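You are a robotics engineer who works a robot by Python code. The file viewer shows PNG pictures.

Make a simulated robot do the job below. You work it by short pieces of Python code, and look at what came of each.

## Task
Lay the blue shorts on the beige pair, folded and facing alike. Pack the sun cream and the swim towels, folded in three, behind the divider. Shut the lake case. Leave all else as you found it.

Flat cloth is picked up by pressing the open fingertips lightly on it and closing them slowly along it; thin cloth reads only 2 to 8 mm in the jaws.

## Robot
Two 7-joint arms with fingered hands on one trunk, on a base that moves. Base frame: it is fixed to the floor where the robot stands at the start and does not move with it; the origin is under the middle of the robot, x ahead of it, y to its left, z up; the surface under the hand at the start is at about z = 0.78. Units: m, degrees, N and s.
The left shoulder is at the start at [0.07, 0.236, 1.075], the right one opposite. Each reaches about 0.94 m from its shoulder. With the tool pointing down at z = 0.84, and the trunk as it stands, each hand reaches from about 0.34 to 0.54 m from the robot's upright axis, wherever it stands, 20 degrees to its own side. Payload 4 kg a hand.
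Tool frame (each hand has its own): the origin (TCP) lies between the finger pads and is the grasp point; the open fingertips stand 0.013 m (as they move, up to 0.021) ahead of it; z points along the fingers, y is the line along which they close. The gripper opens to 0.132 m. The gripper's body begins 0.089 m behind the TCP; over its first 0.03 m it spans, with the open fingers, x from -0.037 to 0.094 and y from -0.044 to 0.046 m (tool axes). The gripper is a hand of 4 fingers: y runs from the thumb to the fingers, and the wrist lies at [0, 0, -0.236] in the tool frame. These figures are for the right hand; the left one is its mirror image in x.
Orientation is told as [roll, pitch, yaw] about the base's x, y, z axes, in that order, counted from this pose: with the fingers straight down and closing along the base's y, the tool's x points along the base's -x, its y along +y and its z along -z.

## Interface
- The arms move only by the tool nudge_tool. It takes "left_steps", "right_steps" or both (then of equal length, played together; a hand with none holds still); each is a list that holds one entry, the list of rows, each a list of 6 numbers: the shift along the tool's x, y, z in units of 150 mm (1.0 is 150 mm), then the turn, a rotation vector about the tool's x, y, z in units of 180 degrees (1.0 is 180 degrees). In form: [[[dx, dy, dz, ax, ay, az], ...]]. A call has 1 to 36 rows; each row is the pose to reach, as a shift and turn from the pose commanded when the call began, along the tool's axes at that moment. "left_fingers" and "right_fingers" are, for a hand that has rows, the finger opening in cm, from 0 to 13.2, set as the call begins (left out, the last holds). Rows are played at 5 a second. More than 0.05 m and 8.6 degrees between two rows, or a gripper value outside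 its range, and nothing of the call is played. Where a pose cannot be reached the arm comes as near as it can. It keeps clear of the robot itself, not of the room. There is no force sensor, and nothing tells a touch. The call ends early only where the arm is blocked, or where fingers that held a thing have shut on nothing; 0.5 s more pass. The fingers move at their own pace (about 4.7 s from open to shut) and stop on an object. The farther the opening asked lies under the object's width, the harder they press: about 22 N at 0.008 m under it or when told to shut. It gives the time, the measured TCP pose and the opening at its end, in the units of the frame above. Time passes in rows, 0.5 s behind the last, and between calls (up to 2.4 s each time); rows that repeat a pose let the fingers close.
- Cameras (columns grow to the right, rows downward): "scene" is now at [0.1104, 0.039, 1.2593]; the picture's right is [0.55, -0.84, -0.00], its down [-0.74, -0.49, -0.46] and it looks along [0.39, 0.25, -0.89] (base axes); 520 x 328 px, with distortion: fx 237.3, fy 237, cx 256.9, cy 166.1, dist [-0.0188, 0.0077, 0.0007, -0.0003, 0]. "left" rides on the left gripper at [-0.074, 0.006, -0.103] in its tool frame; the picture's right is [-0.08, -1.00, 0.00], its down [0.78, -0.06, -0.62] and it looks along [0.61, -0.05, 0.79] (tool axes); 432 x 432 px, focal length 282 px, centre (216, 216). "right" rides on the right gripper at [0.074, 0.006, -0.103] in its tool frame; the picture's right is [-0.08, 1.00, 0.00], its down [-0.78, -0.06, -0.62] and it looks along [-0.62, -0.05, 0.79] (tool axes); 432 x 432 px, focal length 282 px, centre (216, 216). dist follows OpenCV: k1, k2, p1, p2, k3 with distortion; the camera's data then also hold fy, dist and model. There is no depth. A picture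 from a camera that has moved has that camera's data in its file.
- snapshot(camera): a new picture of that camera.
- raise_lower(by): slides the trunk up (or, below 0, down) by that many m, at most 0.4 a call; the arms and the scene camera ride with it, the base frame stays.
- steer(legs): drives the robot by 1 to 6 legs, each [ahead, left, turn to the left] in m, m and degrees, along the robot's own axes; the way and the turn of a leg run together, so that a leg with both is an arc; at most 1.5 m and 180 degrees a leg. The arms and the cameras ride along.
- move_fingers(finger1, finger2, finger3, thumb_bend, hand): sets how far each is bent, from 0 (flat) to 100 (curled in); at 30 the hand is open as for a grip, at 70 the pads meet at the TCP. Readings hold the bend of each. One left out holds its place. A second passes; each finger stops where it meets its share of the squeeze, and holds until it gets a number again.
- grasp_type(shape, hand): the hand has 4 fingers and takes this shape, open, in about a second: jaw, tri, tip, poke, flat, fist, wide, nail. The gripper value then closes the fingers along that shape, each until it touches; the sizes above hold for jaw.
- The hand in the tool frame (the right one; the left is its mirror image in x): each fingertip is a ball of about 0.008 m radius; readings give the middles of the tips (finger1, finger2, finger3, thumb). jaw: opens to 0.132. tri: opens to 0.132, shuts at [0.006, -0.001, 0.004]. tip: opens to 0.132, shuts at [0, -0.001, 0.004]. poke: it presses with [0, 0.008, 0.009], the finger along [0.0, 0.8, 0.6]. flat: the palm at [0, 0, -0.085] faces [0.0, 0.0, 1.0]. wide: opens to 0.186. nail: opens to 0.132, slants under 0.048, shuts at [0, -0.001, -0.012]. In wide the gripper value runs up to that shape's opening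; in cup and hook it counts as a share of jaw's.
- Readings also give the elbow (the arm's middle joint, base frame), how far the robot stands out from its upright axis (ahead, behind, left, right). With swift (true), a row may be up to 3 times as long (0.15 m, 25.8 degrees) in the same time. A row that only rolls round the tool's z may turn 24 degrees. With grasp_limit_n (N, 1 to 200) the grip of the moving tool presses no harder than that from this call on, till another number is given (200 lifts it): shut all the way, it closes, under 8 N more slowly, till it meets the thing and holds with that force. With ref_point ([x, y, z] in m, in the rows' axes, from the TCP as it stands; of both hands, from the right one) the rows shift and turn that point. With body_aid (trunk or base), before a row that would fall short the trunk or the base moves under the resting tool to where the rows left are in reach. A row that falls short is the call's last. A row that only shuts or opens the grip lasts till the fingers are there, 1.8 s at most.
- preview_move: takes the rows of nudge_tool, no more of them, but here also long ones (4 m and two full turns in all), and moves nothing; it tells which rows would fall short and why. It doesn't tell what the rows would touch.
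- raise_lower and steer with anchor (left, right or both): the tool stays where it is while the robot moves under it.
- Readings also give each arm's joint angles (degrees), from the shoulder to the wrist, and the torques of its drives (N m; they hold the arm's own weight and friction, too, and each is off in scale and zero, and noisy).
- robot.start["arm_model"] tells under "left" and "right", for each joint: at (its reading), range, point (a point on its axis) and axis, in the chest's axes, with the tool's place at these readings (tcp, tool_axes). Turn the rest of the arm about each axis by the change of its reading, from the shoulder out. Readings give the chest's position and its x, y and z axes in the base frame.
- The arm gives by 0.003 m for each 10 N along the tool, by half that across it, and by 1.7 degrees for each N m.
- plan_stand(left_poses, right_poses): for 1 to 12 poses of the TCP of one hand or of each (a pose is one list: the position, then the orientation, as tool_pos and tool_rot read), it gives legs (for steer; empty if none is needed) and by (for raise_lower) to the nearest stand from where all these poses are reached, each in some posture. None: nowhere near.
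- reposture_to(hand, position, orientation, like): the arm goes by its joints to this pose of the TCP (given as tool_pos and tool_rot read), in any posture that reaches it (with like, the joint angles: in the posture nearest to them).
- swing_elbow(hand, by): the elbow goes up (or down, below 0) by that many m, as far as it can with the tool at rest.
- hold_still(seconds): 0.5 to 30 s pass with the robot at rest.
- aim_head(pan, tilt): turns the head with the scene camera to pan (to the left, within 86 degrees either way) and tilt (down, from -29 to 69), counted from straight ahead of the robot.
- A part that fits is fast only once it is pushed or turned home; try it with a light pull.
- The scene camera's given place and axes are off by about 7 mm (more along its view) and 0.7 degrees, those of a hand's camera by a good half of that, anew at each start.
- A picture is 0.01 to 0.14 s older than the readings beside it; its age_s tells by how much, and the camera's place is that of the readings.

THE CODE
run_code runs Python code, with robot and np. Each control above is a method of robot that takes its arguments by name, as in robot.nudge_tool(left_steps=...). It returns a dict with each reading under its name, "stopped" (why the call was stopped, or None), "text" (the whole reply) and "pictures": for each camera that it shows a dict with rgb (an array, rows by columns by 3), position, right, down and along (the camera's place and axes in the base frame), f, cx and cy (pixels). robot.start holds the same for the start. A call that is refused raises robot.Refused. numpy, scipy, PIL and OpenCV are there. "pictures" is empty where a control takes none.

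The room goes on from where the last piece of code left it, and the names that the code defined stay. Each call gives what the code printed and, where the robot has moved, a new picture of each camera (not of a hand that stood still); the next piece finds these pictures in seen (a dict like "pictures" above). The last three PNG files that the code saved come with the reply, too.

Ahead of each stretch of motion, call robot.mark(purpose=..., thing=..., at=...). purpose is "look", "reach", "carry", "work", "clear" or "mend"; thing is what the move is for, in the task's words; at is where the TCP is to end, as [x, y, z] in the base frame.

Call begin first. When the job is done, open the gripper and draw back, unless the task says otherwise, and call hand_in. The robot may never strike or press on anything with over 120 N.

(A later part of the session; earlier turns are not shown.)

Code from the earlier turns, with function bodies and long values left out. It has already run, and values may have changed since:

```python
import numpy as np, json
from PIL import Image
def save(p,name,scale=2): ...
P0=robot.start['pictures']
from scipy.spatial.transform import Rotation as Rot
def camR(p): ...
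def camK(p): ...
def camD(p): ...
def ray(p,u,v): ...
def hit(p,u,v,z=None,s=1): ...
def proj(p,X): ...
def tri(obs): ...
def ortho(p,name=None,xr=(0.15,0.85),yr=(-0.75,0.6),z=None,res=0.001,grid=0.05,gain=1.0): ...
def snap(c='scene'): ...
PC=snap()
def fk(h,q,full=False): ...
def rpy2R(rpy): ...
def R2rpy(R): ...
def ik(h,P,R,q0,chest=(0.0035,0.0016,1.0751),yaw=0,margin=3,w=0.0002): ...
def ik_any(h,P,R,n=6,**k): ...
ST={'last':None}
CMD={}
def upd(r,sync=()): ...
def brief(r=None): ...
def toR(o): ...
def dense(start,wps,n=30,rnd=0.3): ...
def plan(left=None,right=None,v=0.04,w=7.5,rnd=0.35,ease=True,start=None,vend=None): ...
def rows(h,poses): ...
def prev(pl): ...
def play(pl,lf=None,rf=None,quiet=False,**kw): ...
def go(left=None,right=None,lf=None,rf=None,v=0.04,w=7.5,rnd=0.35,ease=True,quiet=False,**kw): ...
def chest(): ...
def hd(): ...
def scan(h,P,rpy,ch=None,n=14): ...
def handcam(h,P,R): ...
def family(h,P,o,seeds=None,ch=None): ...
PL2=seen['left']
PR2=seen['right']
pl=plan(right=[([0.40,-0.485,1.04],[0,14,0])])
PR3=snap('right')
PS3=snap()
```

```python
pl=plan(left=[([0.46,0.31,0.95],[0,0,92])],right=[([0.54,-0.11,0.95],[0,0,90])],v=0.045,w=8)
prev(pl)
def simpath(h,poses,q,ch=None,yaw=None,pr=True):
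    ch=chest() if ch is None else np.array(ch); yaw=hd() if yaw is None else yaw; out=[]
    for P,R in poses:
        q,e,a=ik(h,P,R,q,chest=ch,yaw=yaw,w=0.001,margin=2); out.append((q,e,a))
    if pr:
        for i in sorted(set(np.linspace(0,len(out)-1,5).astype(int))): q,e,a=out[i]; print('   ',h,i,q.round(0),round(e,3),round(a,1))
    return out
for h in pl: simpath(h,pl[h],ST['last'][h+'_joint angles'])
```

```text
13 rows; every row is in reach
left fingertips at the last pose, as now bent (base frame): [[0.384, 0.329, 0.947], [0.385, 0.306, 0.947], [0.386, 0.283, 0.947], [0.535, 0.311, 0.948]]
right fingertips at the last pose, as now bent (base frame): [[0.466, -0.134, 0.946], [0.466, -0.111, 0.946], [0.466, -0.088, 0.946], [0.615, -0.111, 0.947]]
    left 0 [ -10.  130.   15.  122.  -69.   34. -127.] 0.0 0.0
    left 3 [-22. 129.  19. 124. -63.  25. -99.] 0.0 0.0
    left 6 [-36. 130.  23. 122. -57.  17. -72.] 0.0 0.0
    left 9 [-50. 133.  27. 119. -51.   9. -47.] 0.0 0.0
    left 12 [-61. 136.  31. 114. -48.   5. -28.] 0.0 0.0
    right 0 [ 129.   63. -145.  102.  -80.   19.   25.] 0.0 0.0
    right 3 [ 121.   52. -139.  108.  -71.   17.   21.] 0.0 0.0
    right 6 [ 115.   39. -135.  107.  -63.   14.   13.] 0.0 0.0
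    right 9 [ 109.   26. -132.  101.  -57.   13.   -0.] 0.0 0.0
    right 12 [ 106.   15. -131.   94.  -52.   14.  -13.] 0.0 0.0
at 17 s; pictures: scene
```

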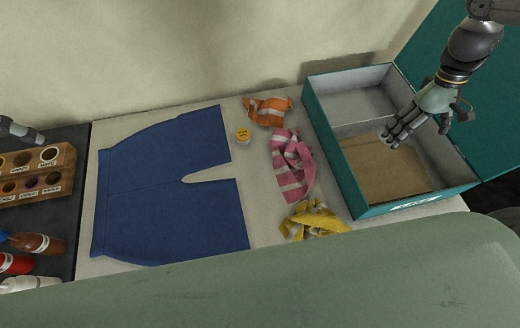

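```python
qL,e,a=ik('left',[0.46,0.31,0.96],toR([0,0,92]),[65,55,-95,100,-65,-5,-50],chest=chest(),w=0.001); print(qL.round(0),e,a)
robot.mark(purpose='reach',thing='blue shorts',at=[0.54,-0.11,0.95])
r=go(right=[([0.54,-0.11,0.95],[0,0,90])],rf=4.5,v=0.045,w=8)
print(r['right_fingertips'],r['right_bend'])
robot.mark(purpose='reach',thing='blue shorts',at=[0.46,0.31,0.96])
r=robot.reposture_to(hand='left',position=[0.46,0.31,0.96],orientation=[0,0,92],like=[float(x) for x in qL]); upd(r,('left',)); brief(r)
```

```text
[ 83.  59. -95. 111. -81.  -7. -37.] 8.731632612911134e-05 0.03418085080287001
t 20.9 stopped None base [-0.0016, 0.0009, 0.0] chest [0.0045, 0.0015, 1.345]
  left [0.4014, 0.3895, 1.2152] [0.3, 0.5, 0.2] w 0.1318 q [-6.2, 131.2, 15.0, 122.7, -70.2, 36.8, -132.7] elb [0.1249, 0.4921, 1.575]
  right [0.5394, -0.1102, 0.9509] [-0.1, -0.1, 89.8] w 0.0449 q [103.9, 18.4, -126.1, 94.4, -57.4, 10.6, -14.9] elb [0.402, -0.321, 1.4079]
[[0.0234, 0.0302, 0.0049], [-0.0002, 0.0293, 0.0045], [-0.0231, 0.0294, 0.0049], [-0.0002, -0.0316, 0.0035]] [57.0, 57.0, 57.0, 57.0]
t 25.6 stopped None base [-0.0016, 0.0009, 0.0] chest [0.0052, 0.0013, 1.3448]
  left [0.4598, 0.3099, 0.9595] [-0.1, 0.0, 91.9] w 0.1318 q [85.9, 59.3, -97.7, 112.4, -80.2, -6.5, -35.4] elb [0.273, 0.5181, 1.326]
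  right [0.5395, -0.1106, 0.9509] [-0.1, -0.1, 89.7] w 0.0449 q [103.9, 18.5, -126.1, 94.5, -57.4, 10.5, -14.8] elb [0.4021, -0.322, 1.4082]
at 26 s; pictures: scene, right, left
```

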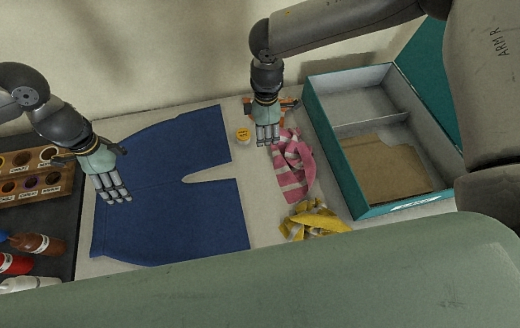

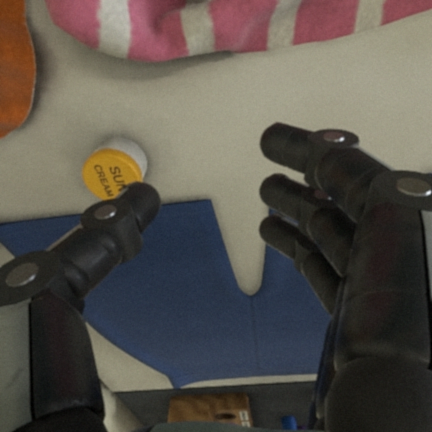

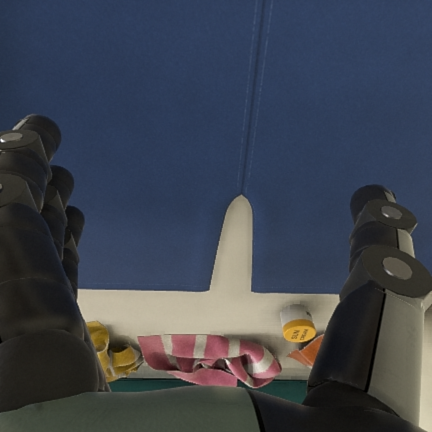

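```python
PR4=seen['right']; PL4=seen['left']; PS4=seen['scene']
c=handcam('right',[0,0,0],np.eye(3))
for u,v,x in [(0,275,0.01),(25,275,0.01),(103,212,0.008),(414,186,0.032),(335,136,0.031)]:
    o,d=ray(c,u,v); print(u,v,(o+d*(x-o[0])/d[0]).round(3))
robot.mark(purpose='reach',thing='blue shorts',at=[0.695,0.02,0.95])
r=robot.steer(legs=[[0.15,0.095,3.3]]); upd(r,('left','right')); brief(r); print(r['text'][:300])
```

```text
0 275 [ 0.01  -0.068 -0.044]
25 275 [ 0.01  -0.059 -0.045]
103 212 [ 0.008 -0.046 -0.011]
414 186 [ 0.032  0.053 -0.042]
335 136 [ 0.031  0.045 -0.006]
t 27.8 stopped None base [0.1469, 0.0971, 3.0] chest [0.1537, 0.1034, 1.3447]
  left [0.5903, 0.4363, 0.9598] [-0.1, 0.0, 95.0] w 0.1318 q [85.9, 59.3, -97.6, 112.5, -80.3, -6.5, -35.3] elb [0.3921, 0.634, 1.326]
  right [0.6934, 0.0208, 0.9507] [0.0, -0.1, 92.9] w 0.0449 q [103.9, 18.5, -126.1, 94.5, -57.4, 10.6, -14.8] elb [0.5669, -0.1969, 1.4081]
clock: 27.8
left_tool_pos: [0.5903, 0.4363, 0.9598]
left_tool_rot: [-0.1, 0.0, 95.0]
left_width: 0.1318
left_shape: jaw
left_bend: [30.0, 30.0, 30.0, 30.0]
left_fingertips: [[-0.0231, 0.0738, 0.0054], [-0.0006, 0.0738, 0.0046], [0.0232, 0.0738, 0.005], [0.0, -0.0757, 0.0043]]
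left_joint angles: [85.
at 28 s; pictures: scene, right, left
```

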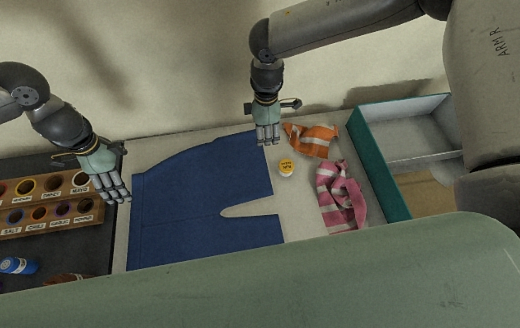

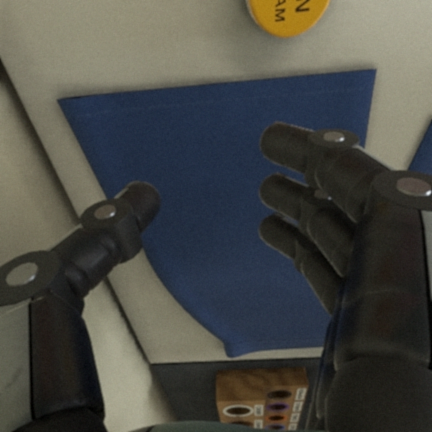

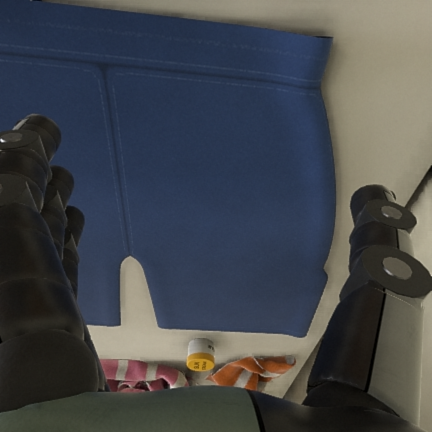

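```python
PR5=seen['right']; PL5=seen['left']; PS5=seen['scene']
ortho(PR5,'a.png',xr=(0.5,0.95),yr=(-0.1,0.4),z=0.783,res=0.0005,gain=1.4); ortho(PL5,'b.png',xr=(0.4,0.9),yr=(0.1,0.6),z=0.783,res=0.0005,gain=1.2)
save(PR5,'c.png',3)
print('hem in',tri([(PR5,375,69),(PR4,212,199),(P0['right'],652,215,3),(PR2,218,39)]))
print('hem out',tri([(PR5,58,99),(P0['right'],724,777,3),(PR2,232,175)]))
print('crotch',tri([(PL5,130,256),(PL4,242,194),(PR4,251,295)]))
```

```text
hem in (array([0.55171181, 0.00423455, 0.77799222]), [0.001976619580358552, 0.0022880666245712563, 0.0017205025531847969, 0.0029713257542122186])
hem out (array([0.83412098, 0.01901136, 0.78502656]), [0.0031890757259398048, 0.001384910178448368, 0.0038278755958184954])
crotch (array([0.50601105, 0.19776278, 0.77709229]), [0.0015275242839408198, 0.0015874731415319076, 0.002170602474666505])
at 28 s; pictures: a.png, b.png, c.png
```

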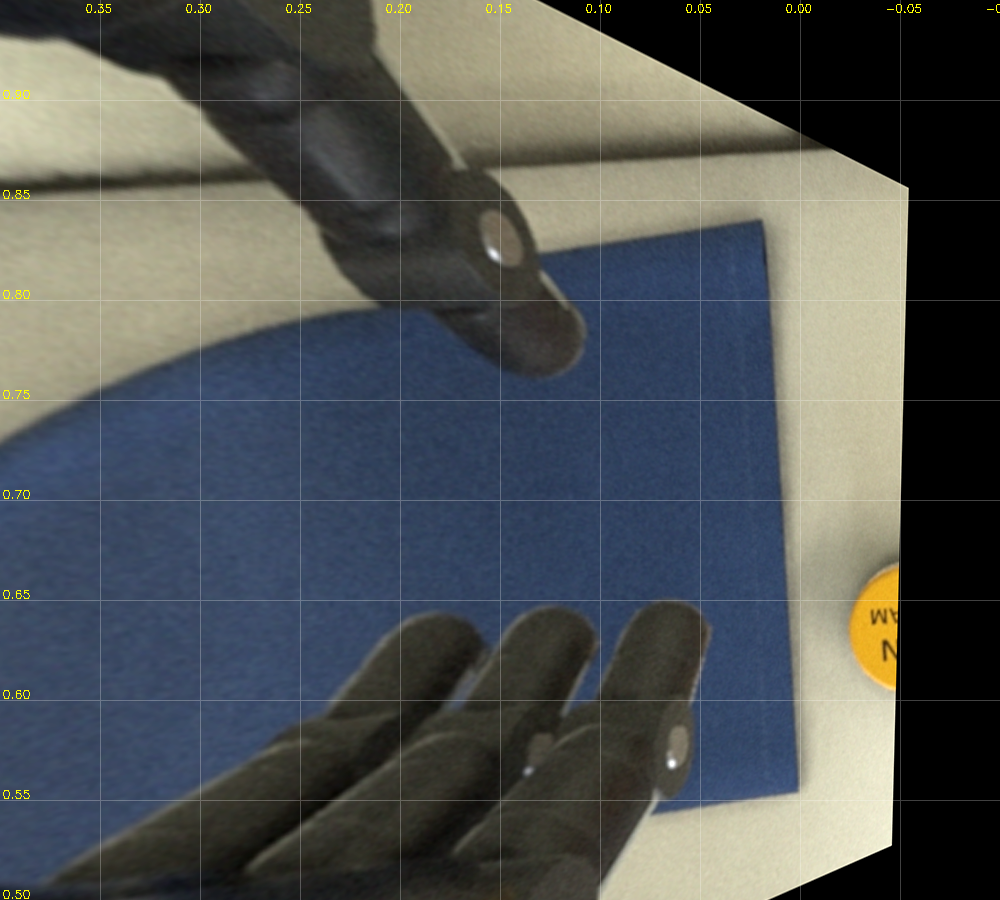

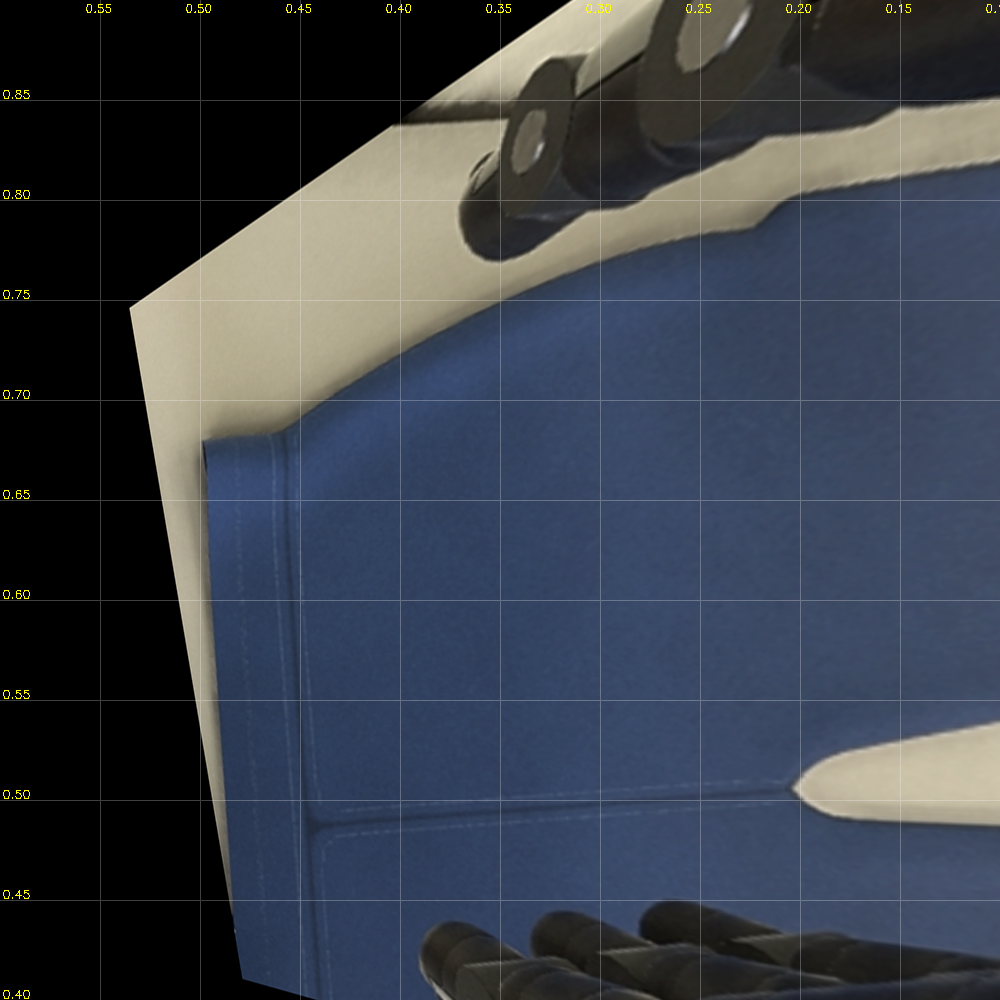

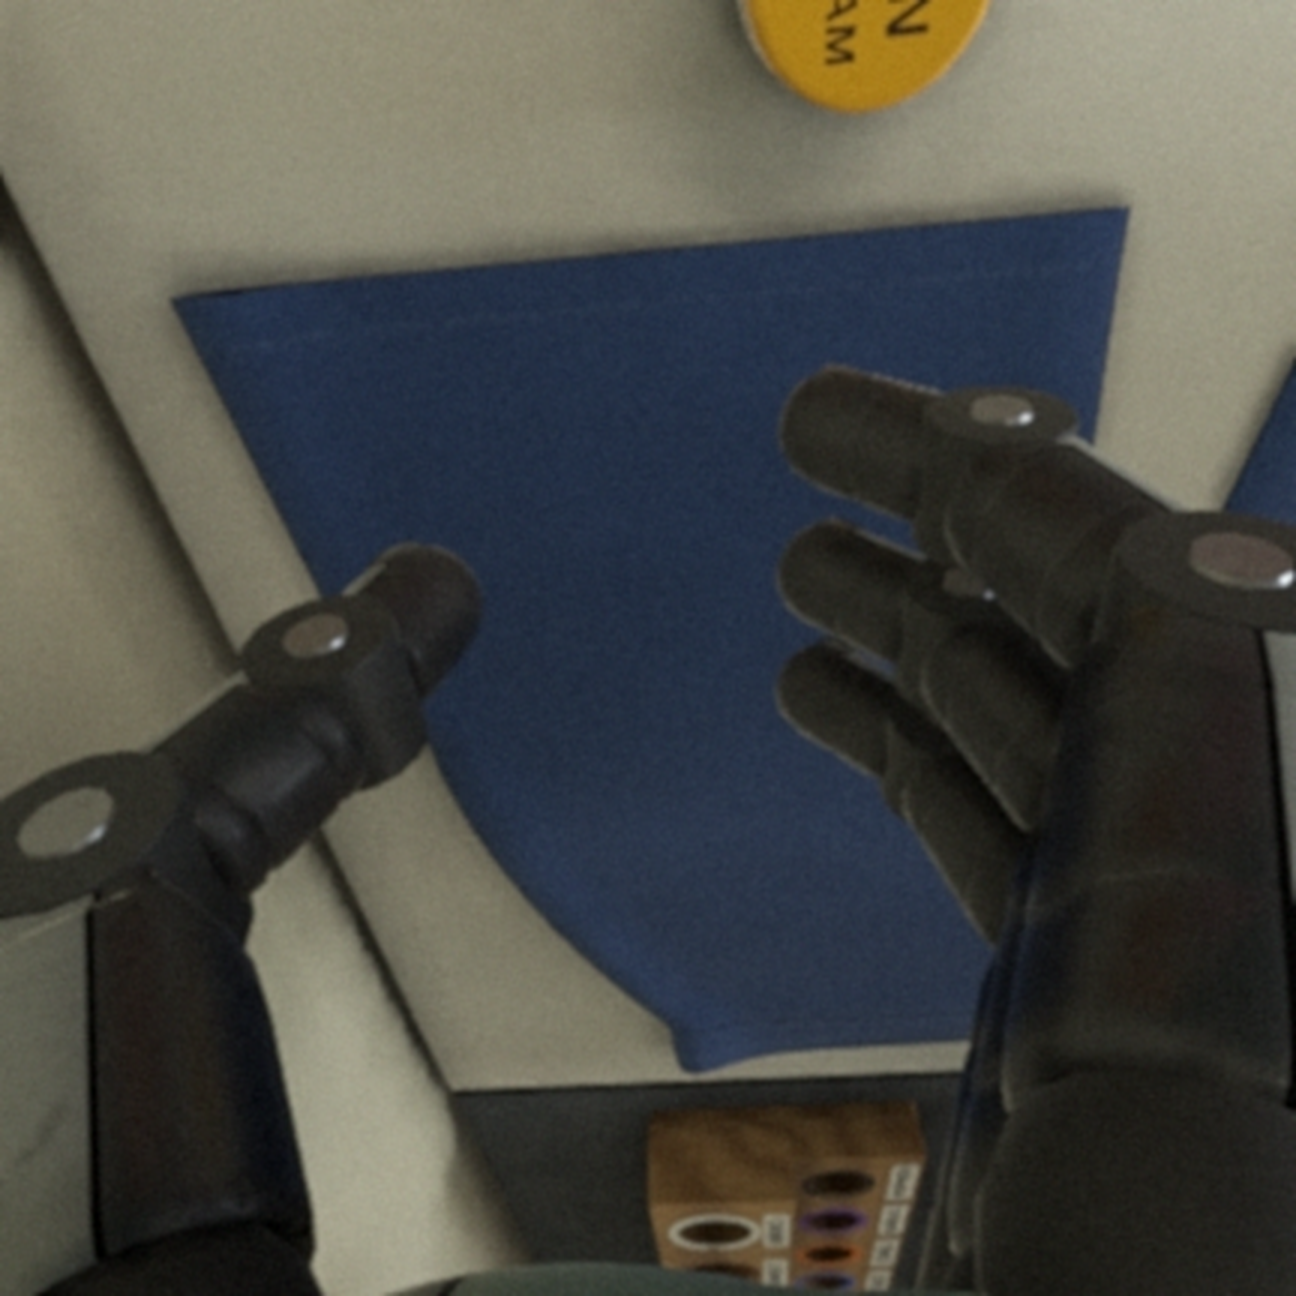

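```python
def force(h,r=None,ref=None):
    r=r or ST['last']; q=r[h+'_joint angles']; P,R,pts,axs=fk(h,q,True)
    J=np.array([np.cross(axs[i],P-pts[i]) for i in range(7)])
    tq=np.array(r[h+'_joint torques'])-(0 if ref is None else np.array(ref[h+'_joint torques']))
    return -np.linalg.lstsq(J,tq,rcond=None)[0]
def feel(r=None,ref=None):
    r=r or ST['last']
    for h in ('left','right'):
        print(' ',h,'dev mm',((np.array(r[h+'_tool_pos'])-CMD[h][0])*1000).round(1),'w',r[h+'_width'],'bend',r[h+'_bend'],'tipz',[t[2] for t in r[h+'_fingertips']],'tq',r[h+'_joint torques'],'F',force(h,r,ref).round(1))
pl=plan(left=[([0.655,0.452,0.86],[0,0,96]),([0.660,0.452,0.803],[0,0,96])],right=[([0.788,0.058,0.86],[0,0,98]),([0.795,0.058,0.803],[0,0,98])],v=0.03)
prev(pl)
robot.mark(purpose='reach',thing='blue shorts',at=[0.795,0.058,0.795])
rA=play(pl,lf=4.5,rf=4.2); feel()
```

```text
8 rows; every row is in reach
left fingertips at the last pose, as now bent (base frame): [[0.584, 0.467, 0.798], [0.586, 0.444, 0.798], [0.589, 0.422, 0.798], [0.736, 0.46, 0.799]]
right fingertips at the last pose, as now bent (base frame): [[0.768, 0.031, 0.798], [0.765, 0.054, 0.798], [0.762, 0.077, 0.798], [0.827, 0.062, 0.799]]
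t 30.5 stopped None base [0.1468, 0.097, 3.0] chest [0.1537, 0.1035, 1.3453]
  left [0.66, 0.452, 0.8036] [-0.2, 0.3, 96.0] w 0.0461 q [72.8, 45.1, -105.1, 80.5, -60.6, -7.6, -52.2] elb [0.444, 0.579, 1.259]
  right [0.7953, 0.0583, 0.8025] [-0.2, -0.2, 97.9] w 0.0427 q [77.4, -4.2, -129.5, 35.3, -54.8, 21.6, -43.7] elb [0.5599, -0.0621, 1.2508]
  left dev mm [0.  0.  0.6] w 0.0461 bend [57.0, 57.0, 57.0, 56.0] tipz [0.0047, 0.0047, 0.0046, 0.0025] tq [18.37, 2.85, 7.27, -0.04, -0.18, -0.24, 0.15] F [  0.9  -3.6 -38.8]
  right dev mm [ 0.3  0.3 -0.5] w 0.0427 bend [57.0, 57.0, 57.0, 57.0] tipz [0.0045, 0.0053, 0.0059, 0.0032] tq [18.63, 0.23, 3.96, -5.26, -0.17, -0.03, 0.1] F [ -0.4   1.3 -32.6]
at 31 s; pictures: scene, right, left
```

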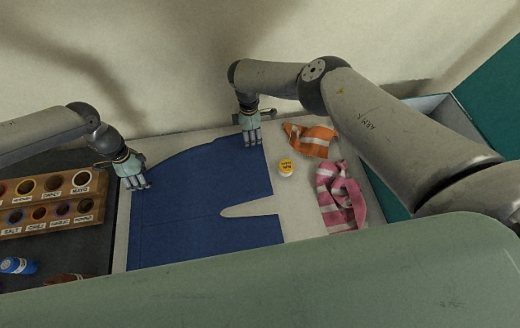

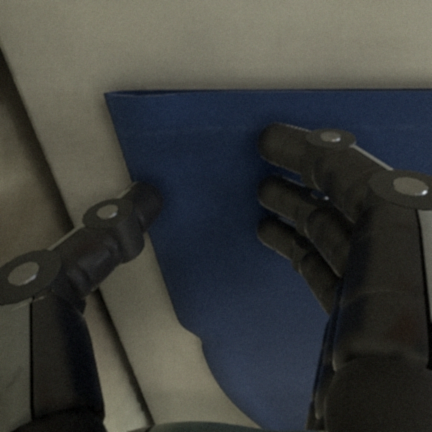

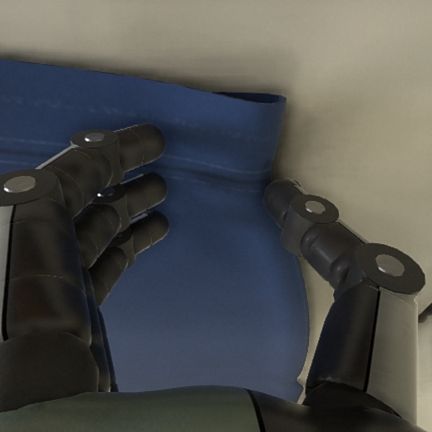

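```python
PR6=seen['right']; PL6=seen['left']
save(PR6,'a.png',3); save(PL6,'b.png',3)
print('hem out',tri([(PR5,58,99),(PR6,104.5,93)]))
print('waist',tri([(PL5,333,37),(PL6,286,97)]))
robot.mark(purpose='reach',thing='blue shorts',at=[0.795,0.058,0.793])
rB=go(left=[([0.660,0.452,0.793],None)],right=[([0.795,0.058,0.793],None)],v=0.01,quiet=True); feel(rB,rA)
```

```text
hem out (array([0.8520834 , 0.02598592, 0.75875923]), [0.00046026174971537653, 0.00046026174971546544])
waist (array([0.6794849 , 0.49887366, 0.78674015]), [0.0007811170975566995, 0.0007811170975565088])
  left dev mm [-0.3  0.5  4. ] w 0.0463 bend [57.0, 57.0, 57.0, 56.0] tipz [0.0047, 0.0047, 0.0046, 0.0025] tq [15.73, 2.14, 5.28, -0.87, 0.02, -0.19, 0.14] F [-1.6 -0.   8.3]
  right dev mm [ 0.  -0.1  4.8] w 0.043 bend [58.0, 58.0, 58.0, 57.0] tipz [0.0045, 0.0053, 0.0059, 0.0032] tq [14.27, 0.43, 2.56, -4.23, -0.07, -0.33, -0.02] F [-0.9  0.1  8.6]
at 31 s; pictures: scene, right, left, a.png, b.png
```

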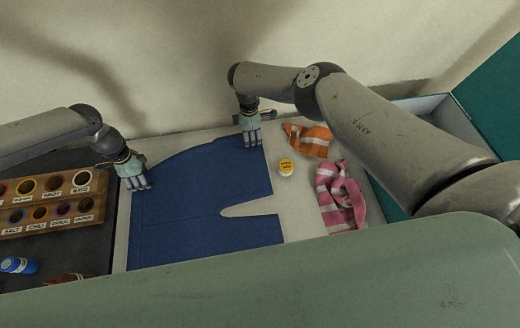

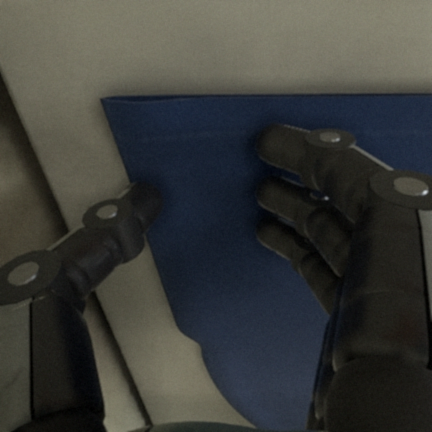

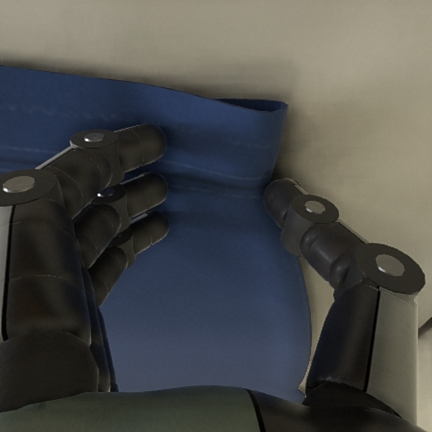

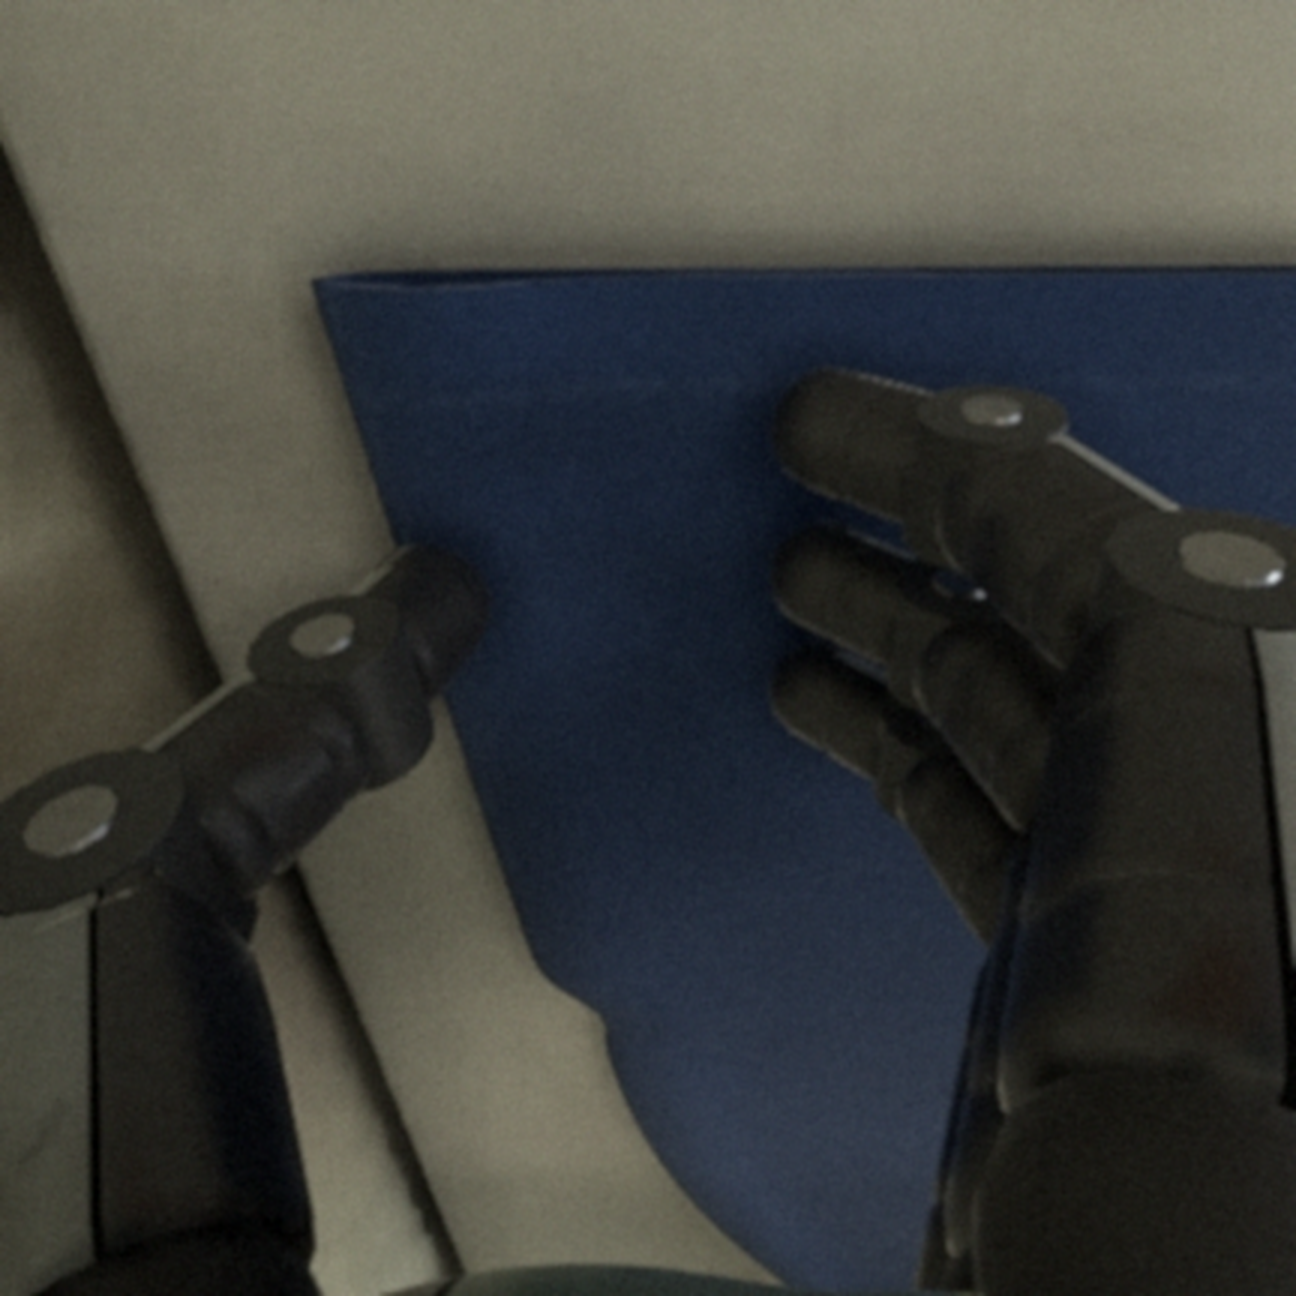

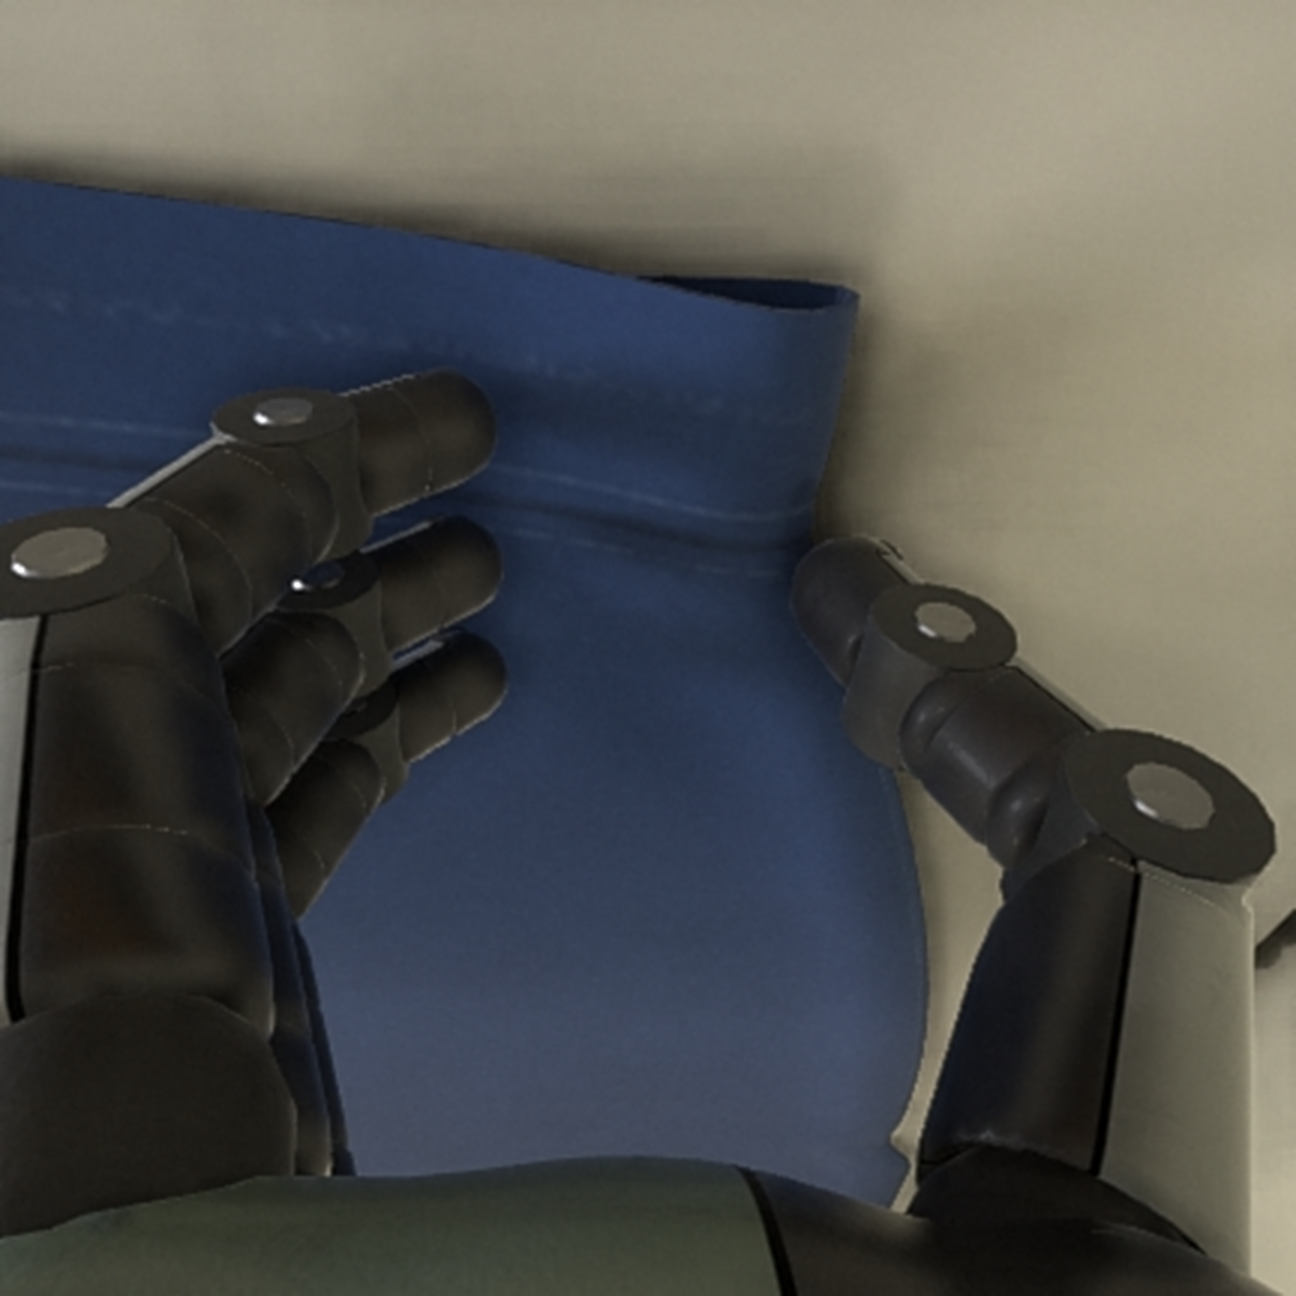

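```python
def grip(lf=None,rf=None,n=1,**kw):
    pl={h:[CMD[h]]*n for h,f in (('left',lf),('right',rf)) if f is not None}
    return play(pl,lf,rf,quiet=True,**kw)
robot.mark(purpose='work',thing='blue shorts',at=[0.795,0.058,0.793])
r=grip(0,0,n=2); feel(r,rA); print(r['clock'],r['left_fingertips'],r['right_fingertips'])
```

```text
left dev mm [ 0.5 -0.7  3.8] w 0.0 bend [72.0, 69.0, 73.0, 68.0] tipz [0.0036, 0.0053, 0.0033, 0.003] tq [14.71, 3.65, 4.92, -1.27, -0.09, -0.48, 0.13] F [-1.3 -1.7  9.3]
  right dev mm [0.7 0.1 5.1] w 0.0025 bend [74.0, 67.0, 73.0, 70.0] tipz [0.0018, 0.0045, 0.0038, 0.0011] tq [14.59, 1.04, 3.02, -3.46, -0.36, -0.17, 0.27] F [1.3 0.8 6.2]
34.7 [[-0.023, 0.0034, 0.0036], [0.0008, 0.0091, 0.0053], [0.0226, -0.0011, 0.0033], [-0.0004, -0.0105, 0.003]] [[0.0228, -0.0016, 0.0018], [0.0005, 0.0134, 0.0045], [-0.023, 0.0007, 0.0038], [-0.0005, -0.0065, 0.0011]]
at 35 s; pictures: scene, right, left
```

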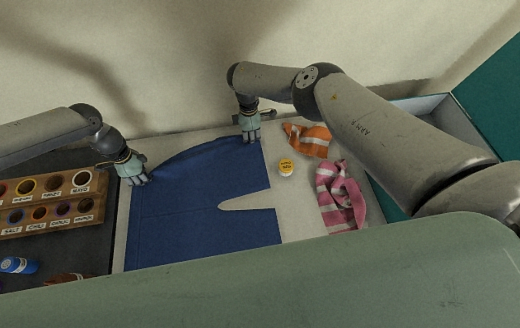

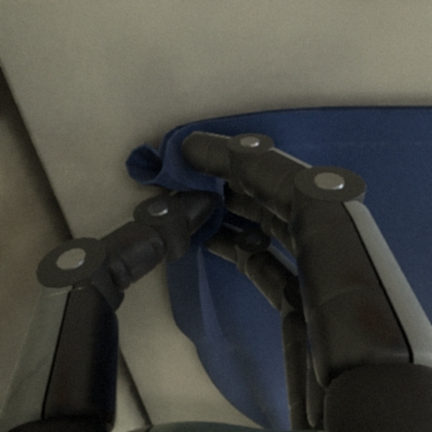

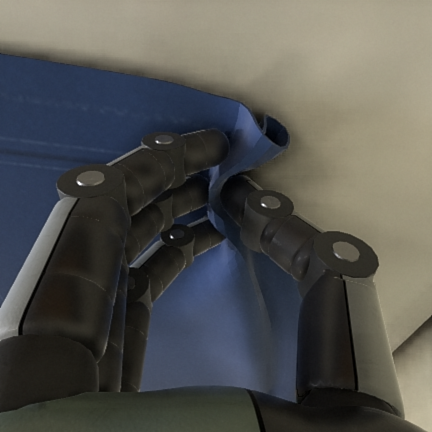

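```python
PS7=seen['scene']
a=ortho(PS5,xr=(0.35,0.9),yr=(-0.1,0.6),z=0.783,gain=1.6); b=ortho(PS7,xr=(0.35,0.9),yr=(-0.1,0.6),z=0.783,gain=1.6)
Image.fromarray(np.hstack([a,b])).save('a.png')
```

```text
at 35 s; pictures: a.png
```

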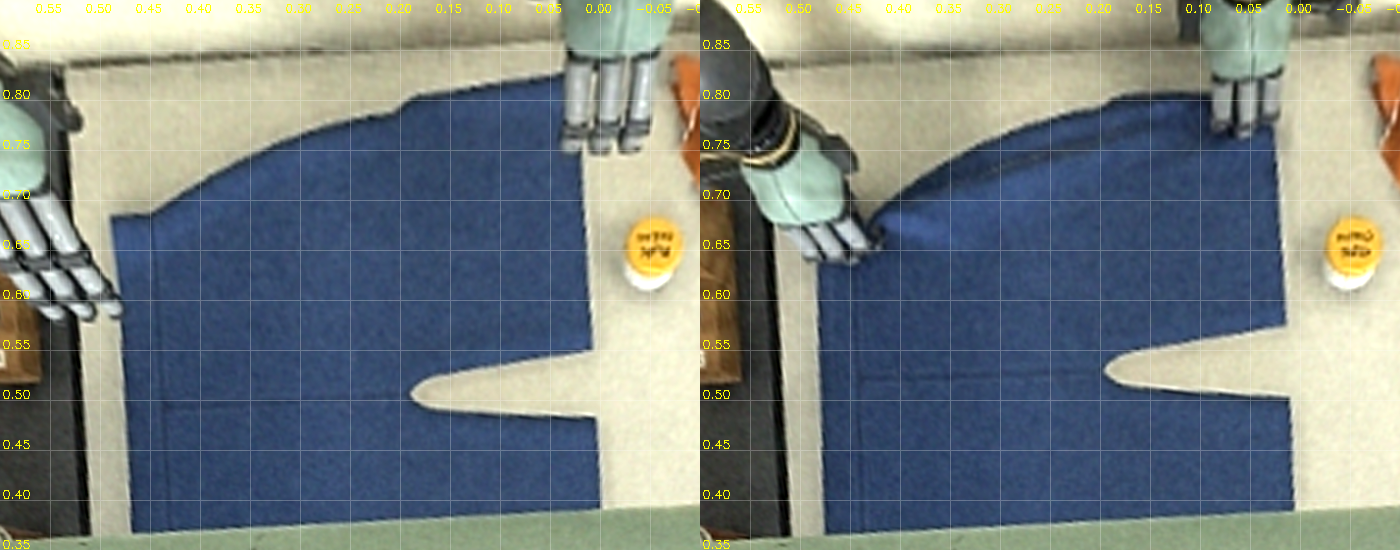

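```python
def ori(yaw,tilt=0,d=0):
    ax=np.array([np.sin(np.radians(d)),-np.cos(np.radians(d)),0])
    return Rot.from_rotvec(ax*np.radians(tilt)).as_matrix()@rpy2R([0,0,yaw])
print(ori(90,30,0)[:,2])
robot.mark(purpose='work',thing='blue shorts',at=[0.665,0.055,0.985])
pl=plan(left=[([0.654,0.452,0.835],ori(96)),([0.622,0.451,0.885],ori(94))],right=[([0.770,0.058,0.88],ori(97)),([0.665,0.055,0.985],ori(94))],v=0.03,rnd=0.5)
r=play(pl); feel(r,rA)
```

```text
[ 0.5        0.        -0.8660254]
t 37.3 stopped None base [0.1468, 0.097, 3.0] chest [0.1533, 0.1029, 1.3447]
  left [0.6222, 0.4506, 0.8852] [0.3, 0.1, 93.9] w 0.0 q [80.5, 54.2, -103.1, 98.4, -70.1, -8.4, -45.9] elb [0.4139, 0.6161, 1.3001]
  right [0.6637, 0.0543, 0.9849] [-0.1, 0.0, 93.9] w 0.0008 q [101.5, 19.0, -114.0, 98.9, -68.3, 7.4, -11.7] elb [0.5691, -0.197, 1.3989]
  left dev mm [ 0.2 -0.4  0.2] w 0.0 bend [75.0, 68.0, 74.0, 69.0] tipz [0.0023, 0.0057, 0.0037, 0.0026] tq [17.23, 3.35, 7.8, -0.76, -0.76, -0.61, 0.18] F [-0.6 -1.   1.7]
  right dev mm [-1.3 -0.7 -0.1] w 0.0008 bend [76.0, 67.0, 74.0, 72.0] tipz [-0.0002, 0.005, 0.0029, 0.0009] tq [17.54, 2.11, 7.47, -2.43, -1.01, -0.13, 0.19] F [ 6.2  0.5 -6.3]
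at 38 s; pictures: scene, right, left
```

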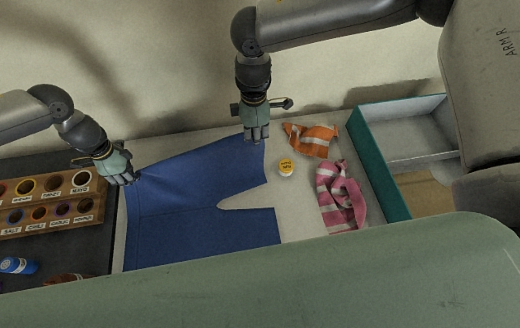

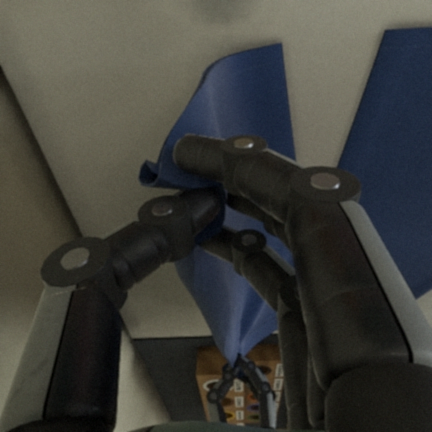

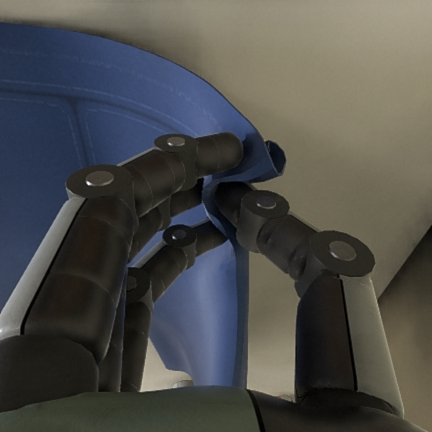

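```python
robot.mark(purpose='work',thing='blue shorts',at=[0.464,0.045,0.985])
r=robot.steer(legs=[[-0.20,0.0,0]]); upd(r,('left','right')); brief(r)
PS8=snap(); ortho(PS8,'a.png',xr=(0.15,0.9),yr=(-0.4,0.65),z=0.783,gain=1.5)
```

```text
t 39.9 stopped None base [-0.0532, 0.0918, 2.9] chest [-0.0492, 0.0917, 1.3448]
  left [0.4206, 0.4391, 0.8862] [0.2, 0.1, 93.8] w 0.0 q [80.6, 54.3, -103.1, 98.4, -70.2, -8.4, -45.9] elb [0.213, 0.6051, 1.301]
  right [0.4613, 0.0426, 0.9851] [0.0, 0.1, 93.8] w 0.0008 q [101.4, 18.9, -114.1, 98.8, -68.3, 7.5, -11.8] elb [0.3659, -0.2092, 1.3991]
at 41 s; pictures: scene, right, left, a.png
```

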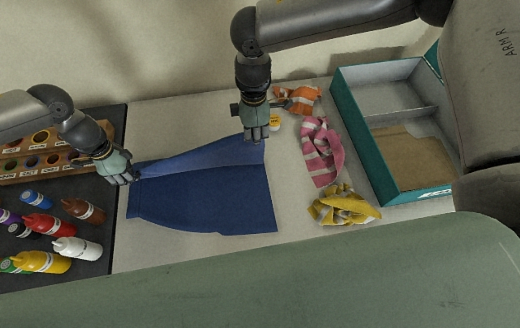

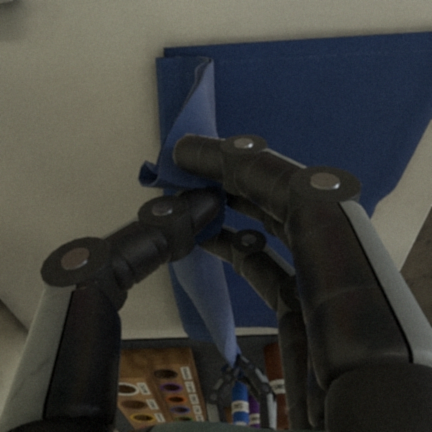

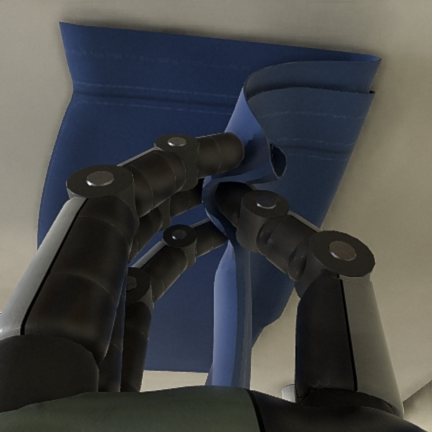

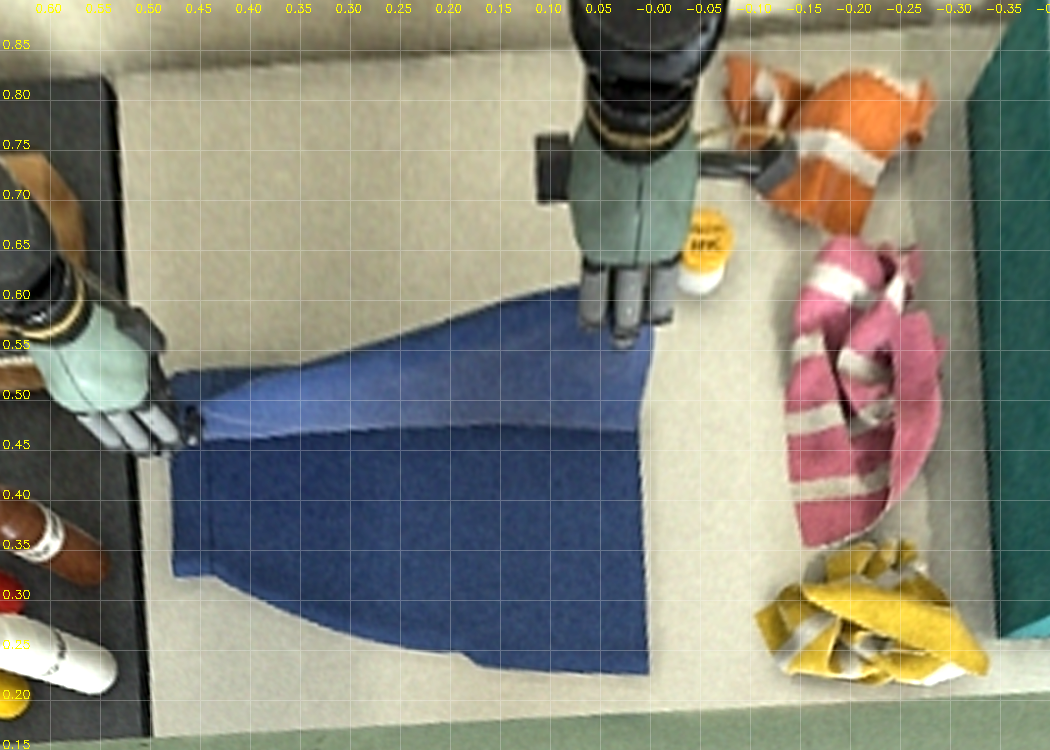

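```python
print(hit(seen['left'],60,22,0.787), hit(seen['left'],381,58,0.785),hit(seen['right'],164,47,0.783),hit(seen['right'],156,58,0.787))
robot.mark(purpose='work',thing='blue shorts',at=[0.287,0.042,0.812])
pl=plan(left=[([0.393,0.440,0.862],ori(91,15,2)),([0.374,0.440,0.815],ori(89,30,2))],right=[([0.335,0.042,0.905],ori(90,15,2)),([0.287,0.042,0.812],ori(87,30,2))],v=0.03,rnd=0.5)
prev(pl)
```

```text
[0.3202998  0.48694676 0.787     ] [0.51889199 0.49673138 0.785     ] [0.50993164 0.00638813 0.783     ] [0.51792384 0.01476527 0.787     ]
10 rows; every row is in reach
left fingertips at the last pose, as now bent (base frame): [[0.377, 0.463, 0.816], [0.368, 0.44, 0.804], [0.378, 0.417, 0.812], [0.383, 0.44, 0.817]]
right fingertips at the last pose, as now bent (base frame): [[0.291, 0.019, 0.812], [0.279, 0.044, 0.8], [0.292, 0.066, 0.81], [0.293, 0.042, 0.813]]
at 41 s; pictures: scene
```

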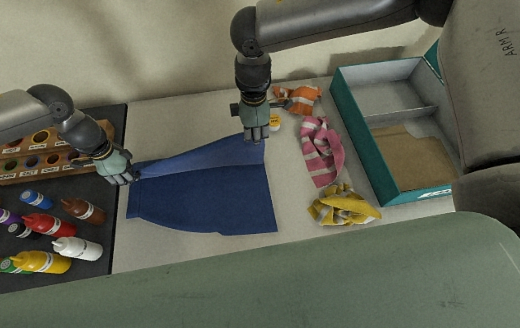

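```python
r=play(pl); feel(r,rA)
PS9=snap(); ortho(PS9,'a.png',xr=(0.15,0.7),yr=(-0.15,0.65),z=0.783,gain=1.5,res=0.0007)
```

```text
t 43.1 stopped None base [-0.053, 0.0918, 2.8] chest [-0.0505, 0.0932, 1.3447]
  left [0.3745, 0.4396, 0.815] [-29.8, -1.2, 89.6] w 0.0 q [60.6, 70.5, -112.8, 116.9, -12.1, -42.7, -77.8] elb [0.1058, 0.653, 1.2641]
  right [0.287, 0.0429, 0.8122] [-29.8, -2.4, 87.8] w 0.0004 q [74.8, -4.3, -136.9, 117.4, -79.8, -57.8, 52.2] elb [0.3532, -0.077, 1.2321]
  left dev mm [ 0.5 -0.4  0. ] w 0.0 bend [75.0, 68.0, 74.0, 70.0] tipz [0.0002, 0.0057, 0.0029, 0.0018] tq [9.96, 7.27, 5.76, 1.67, 0.9, -0.74, 0.09] F [12.9 -3.8 -6.1]
  right dev mm [0.  0.9 0.2] w 0.0004 bend [76.0, 67.0, 75.0, 72.0] tipz [-0.0002, 0.005, 0.0019, -0.0002] tq [10.43, 0.66, 4.95, 4.41, -0.94, -0.01, 0.03] F [ 21.8   6.6 -18.5]
at 43 s; pictures: scene, right, left, a.png
```

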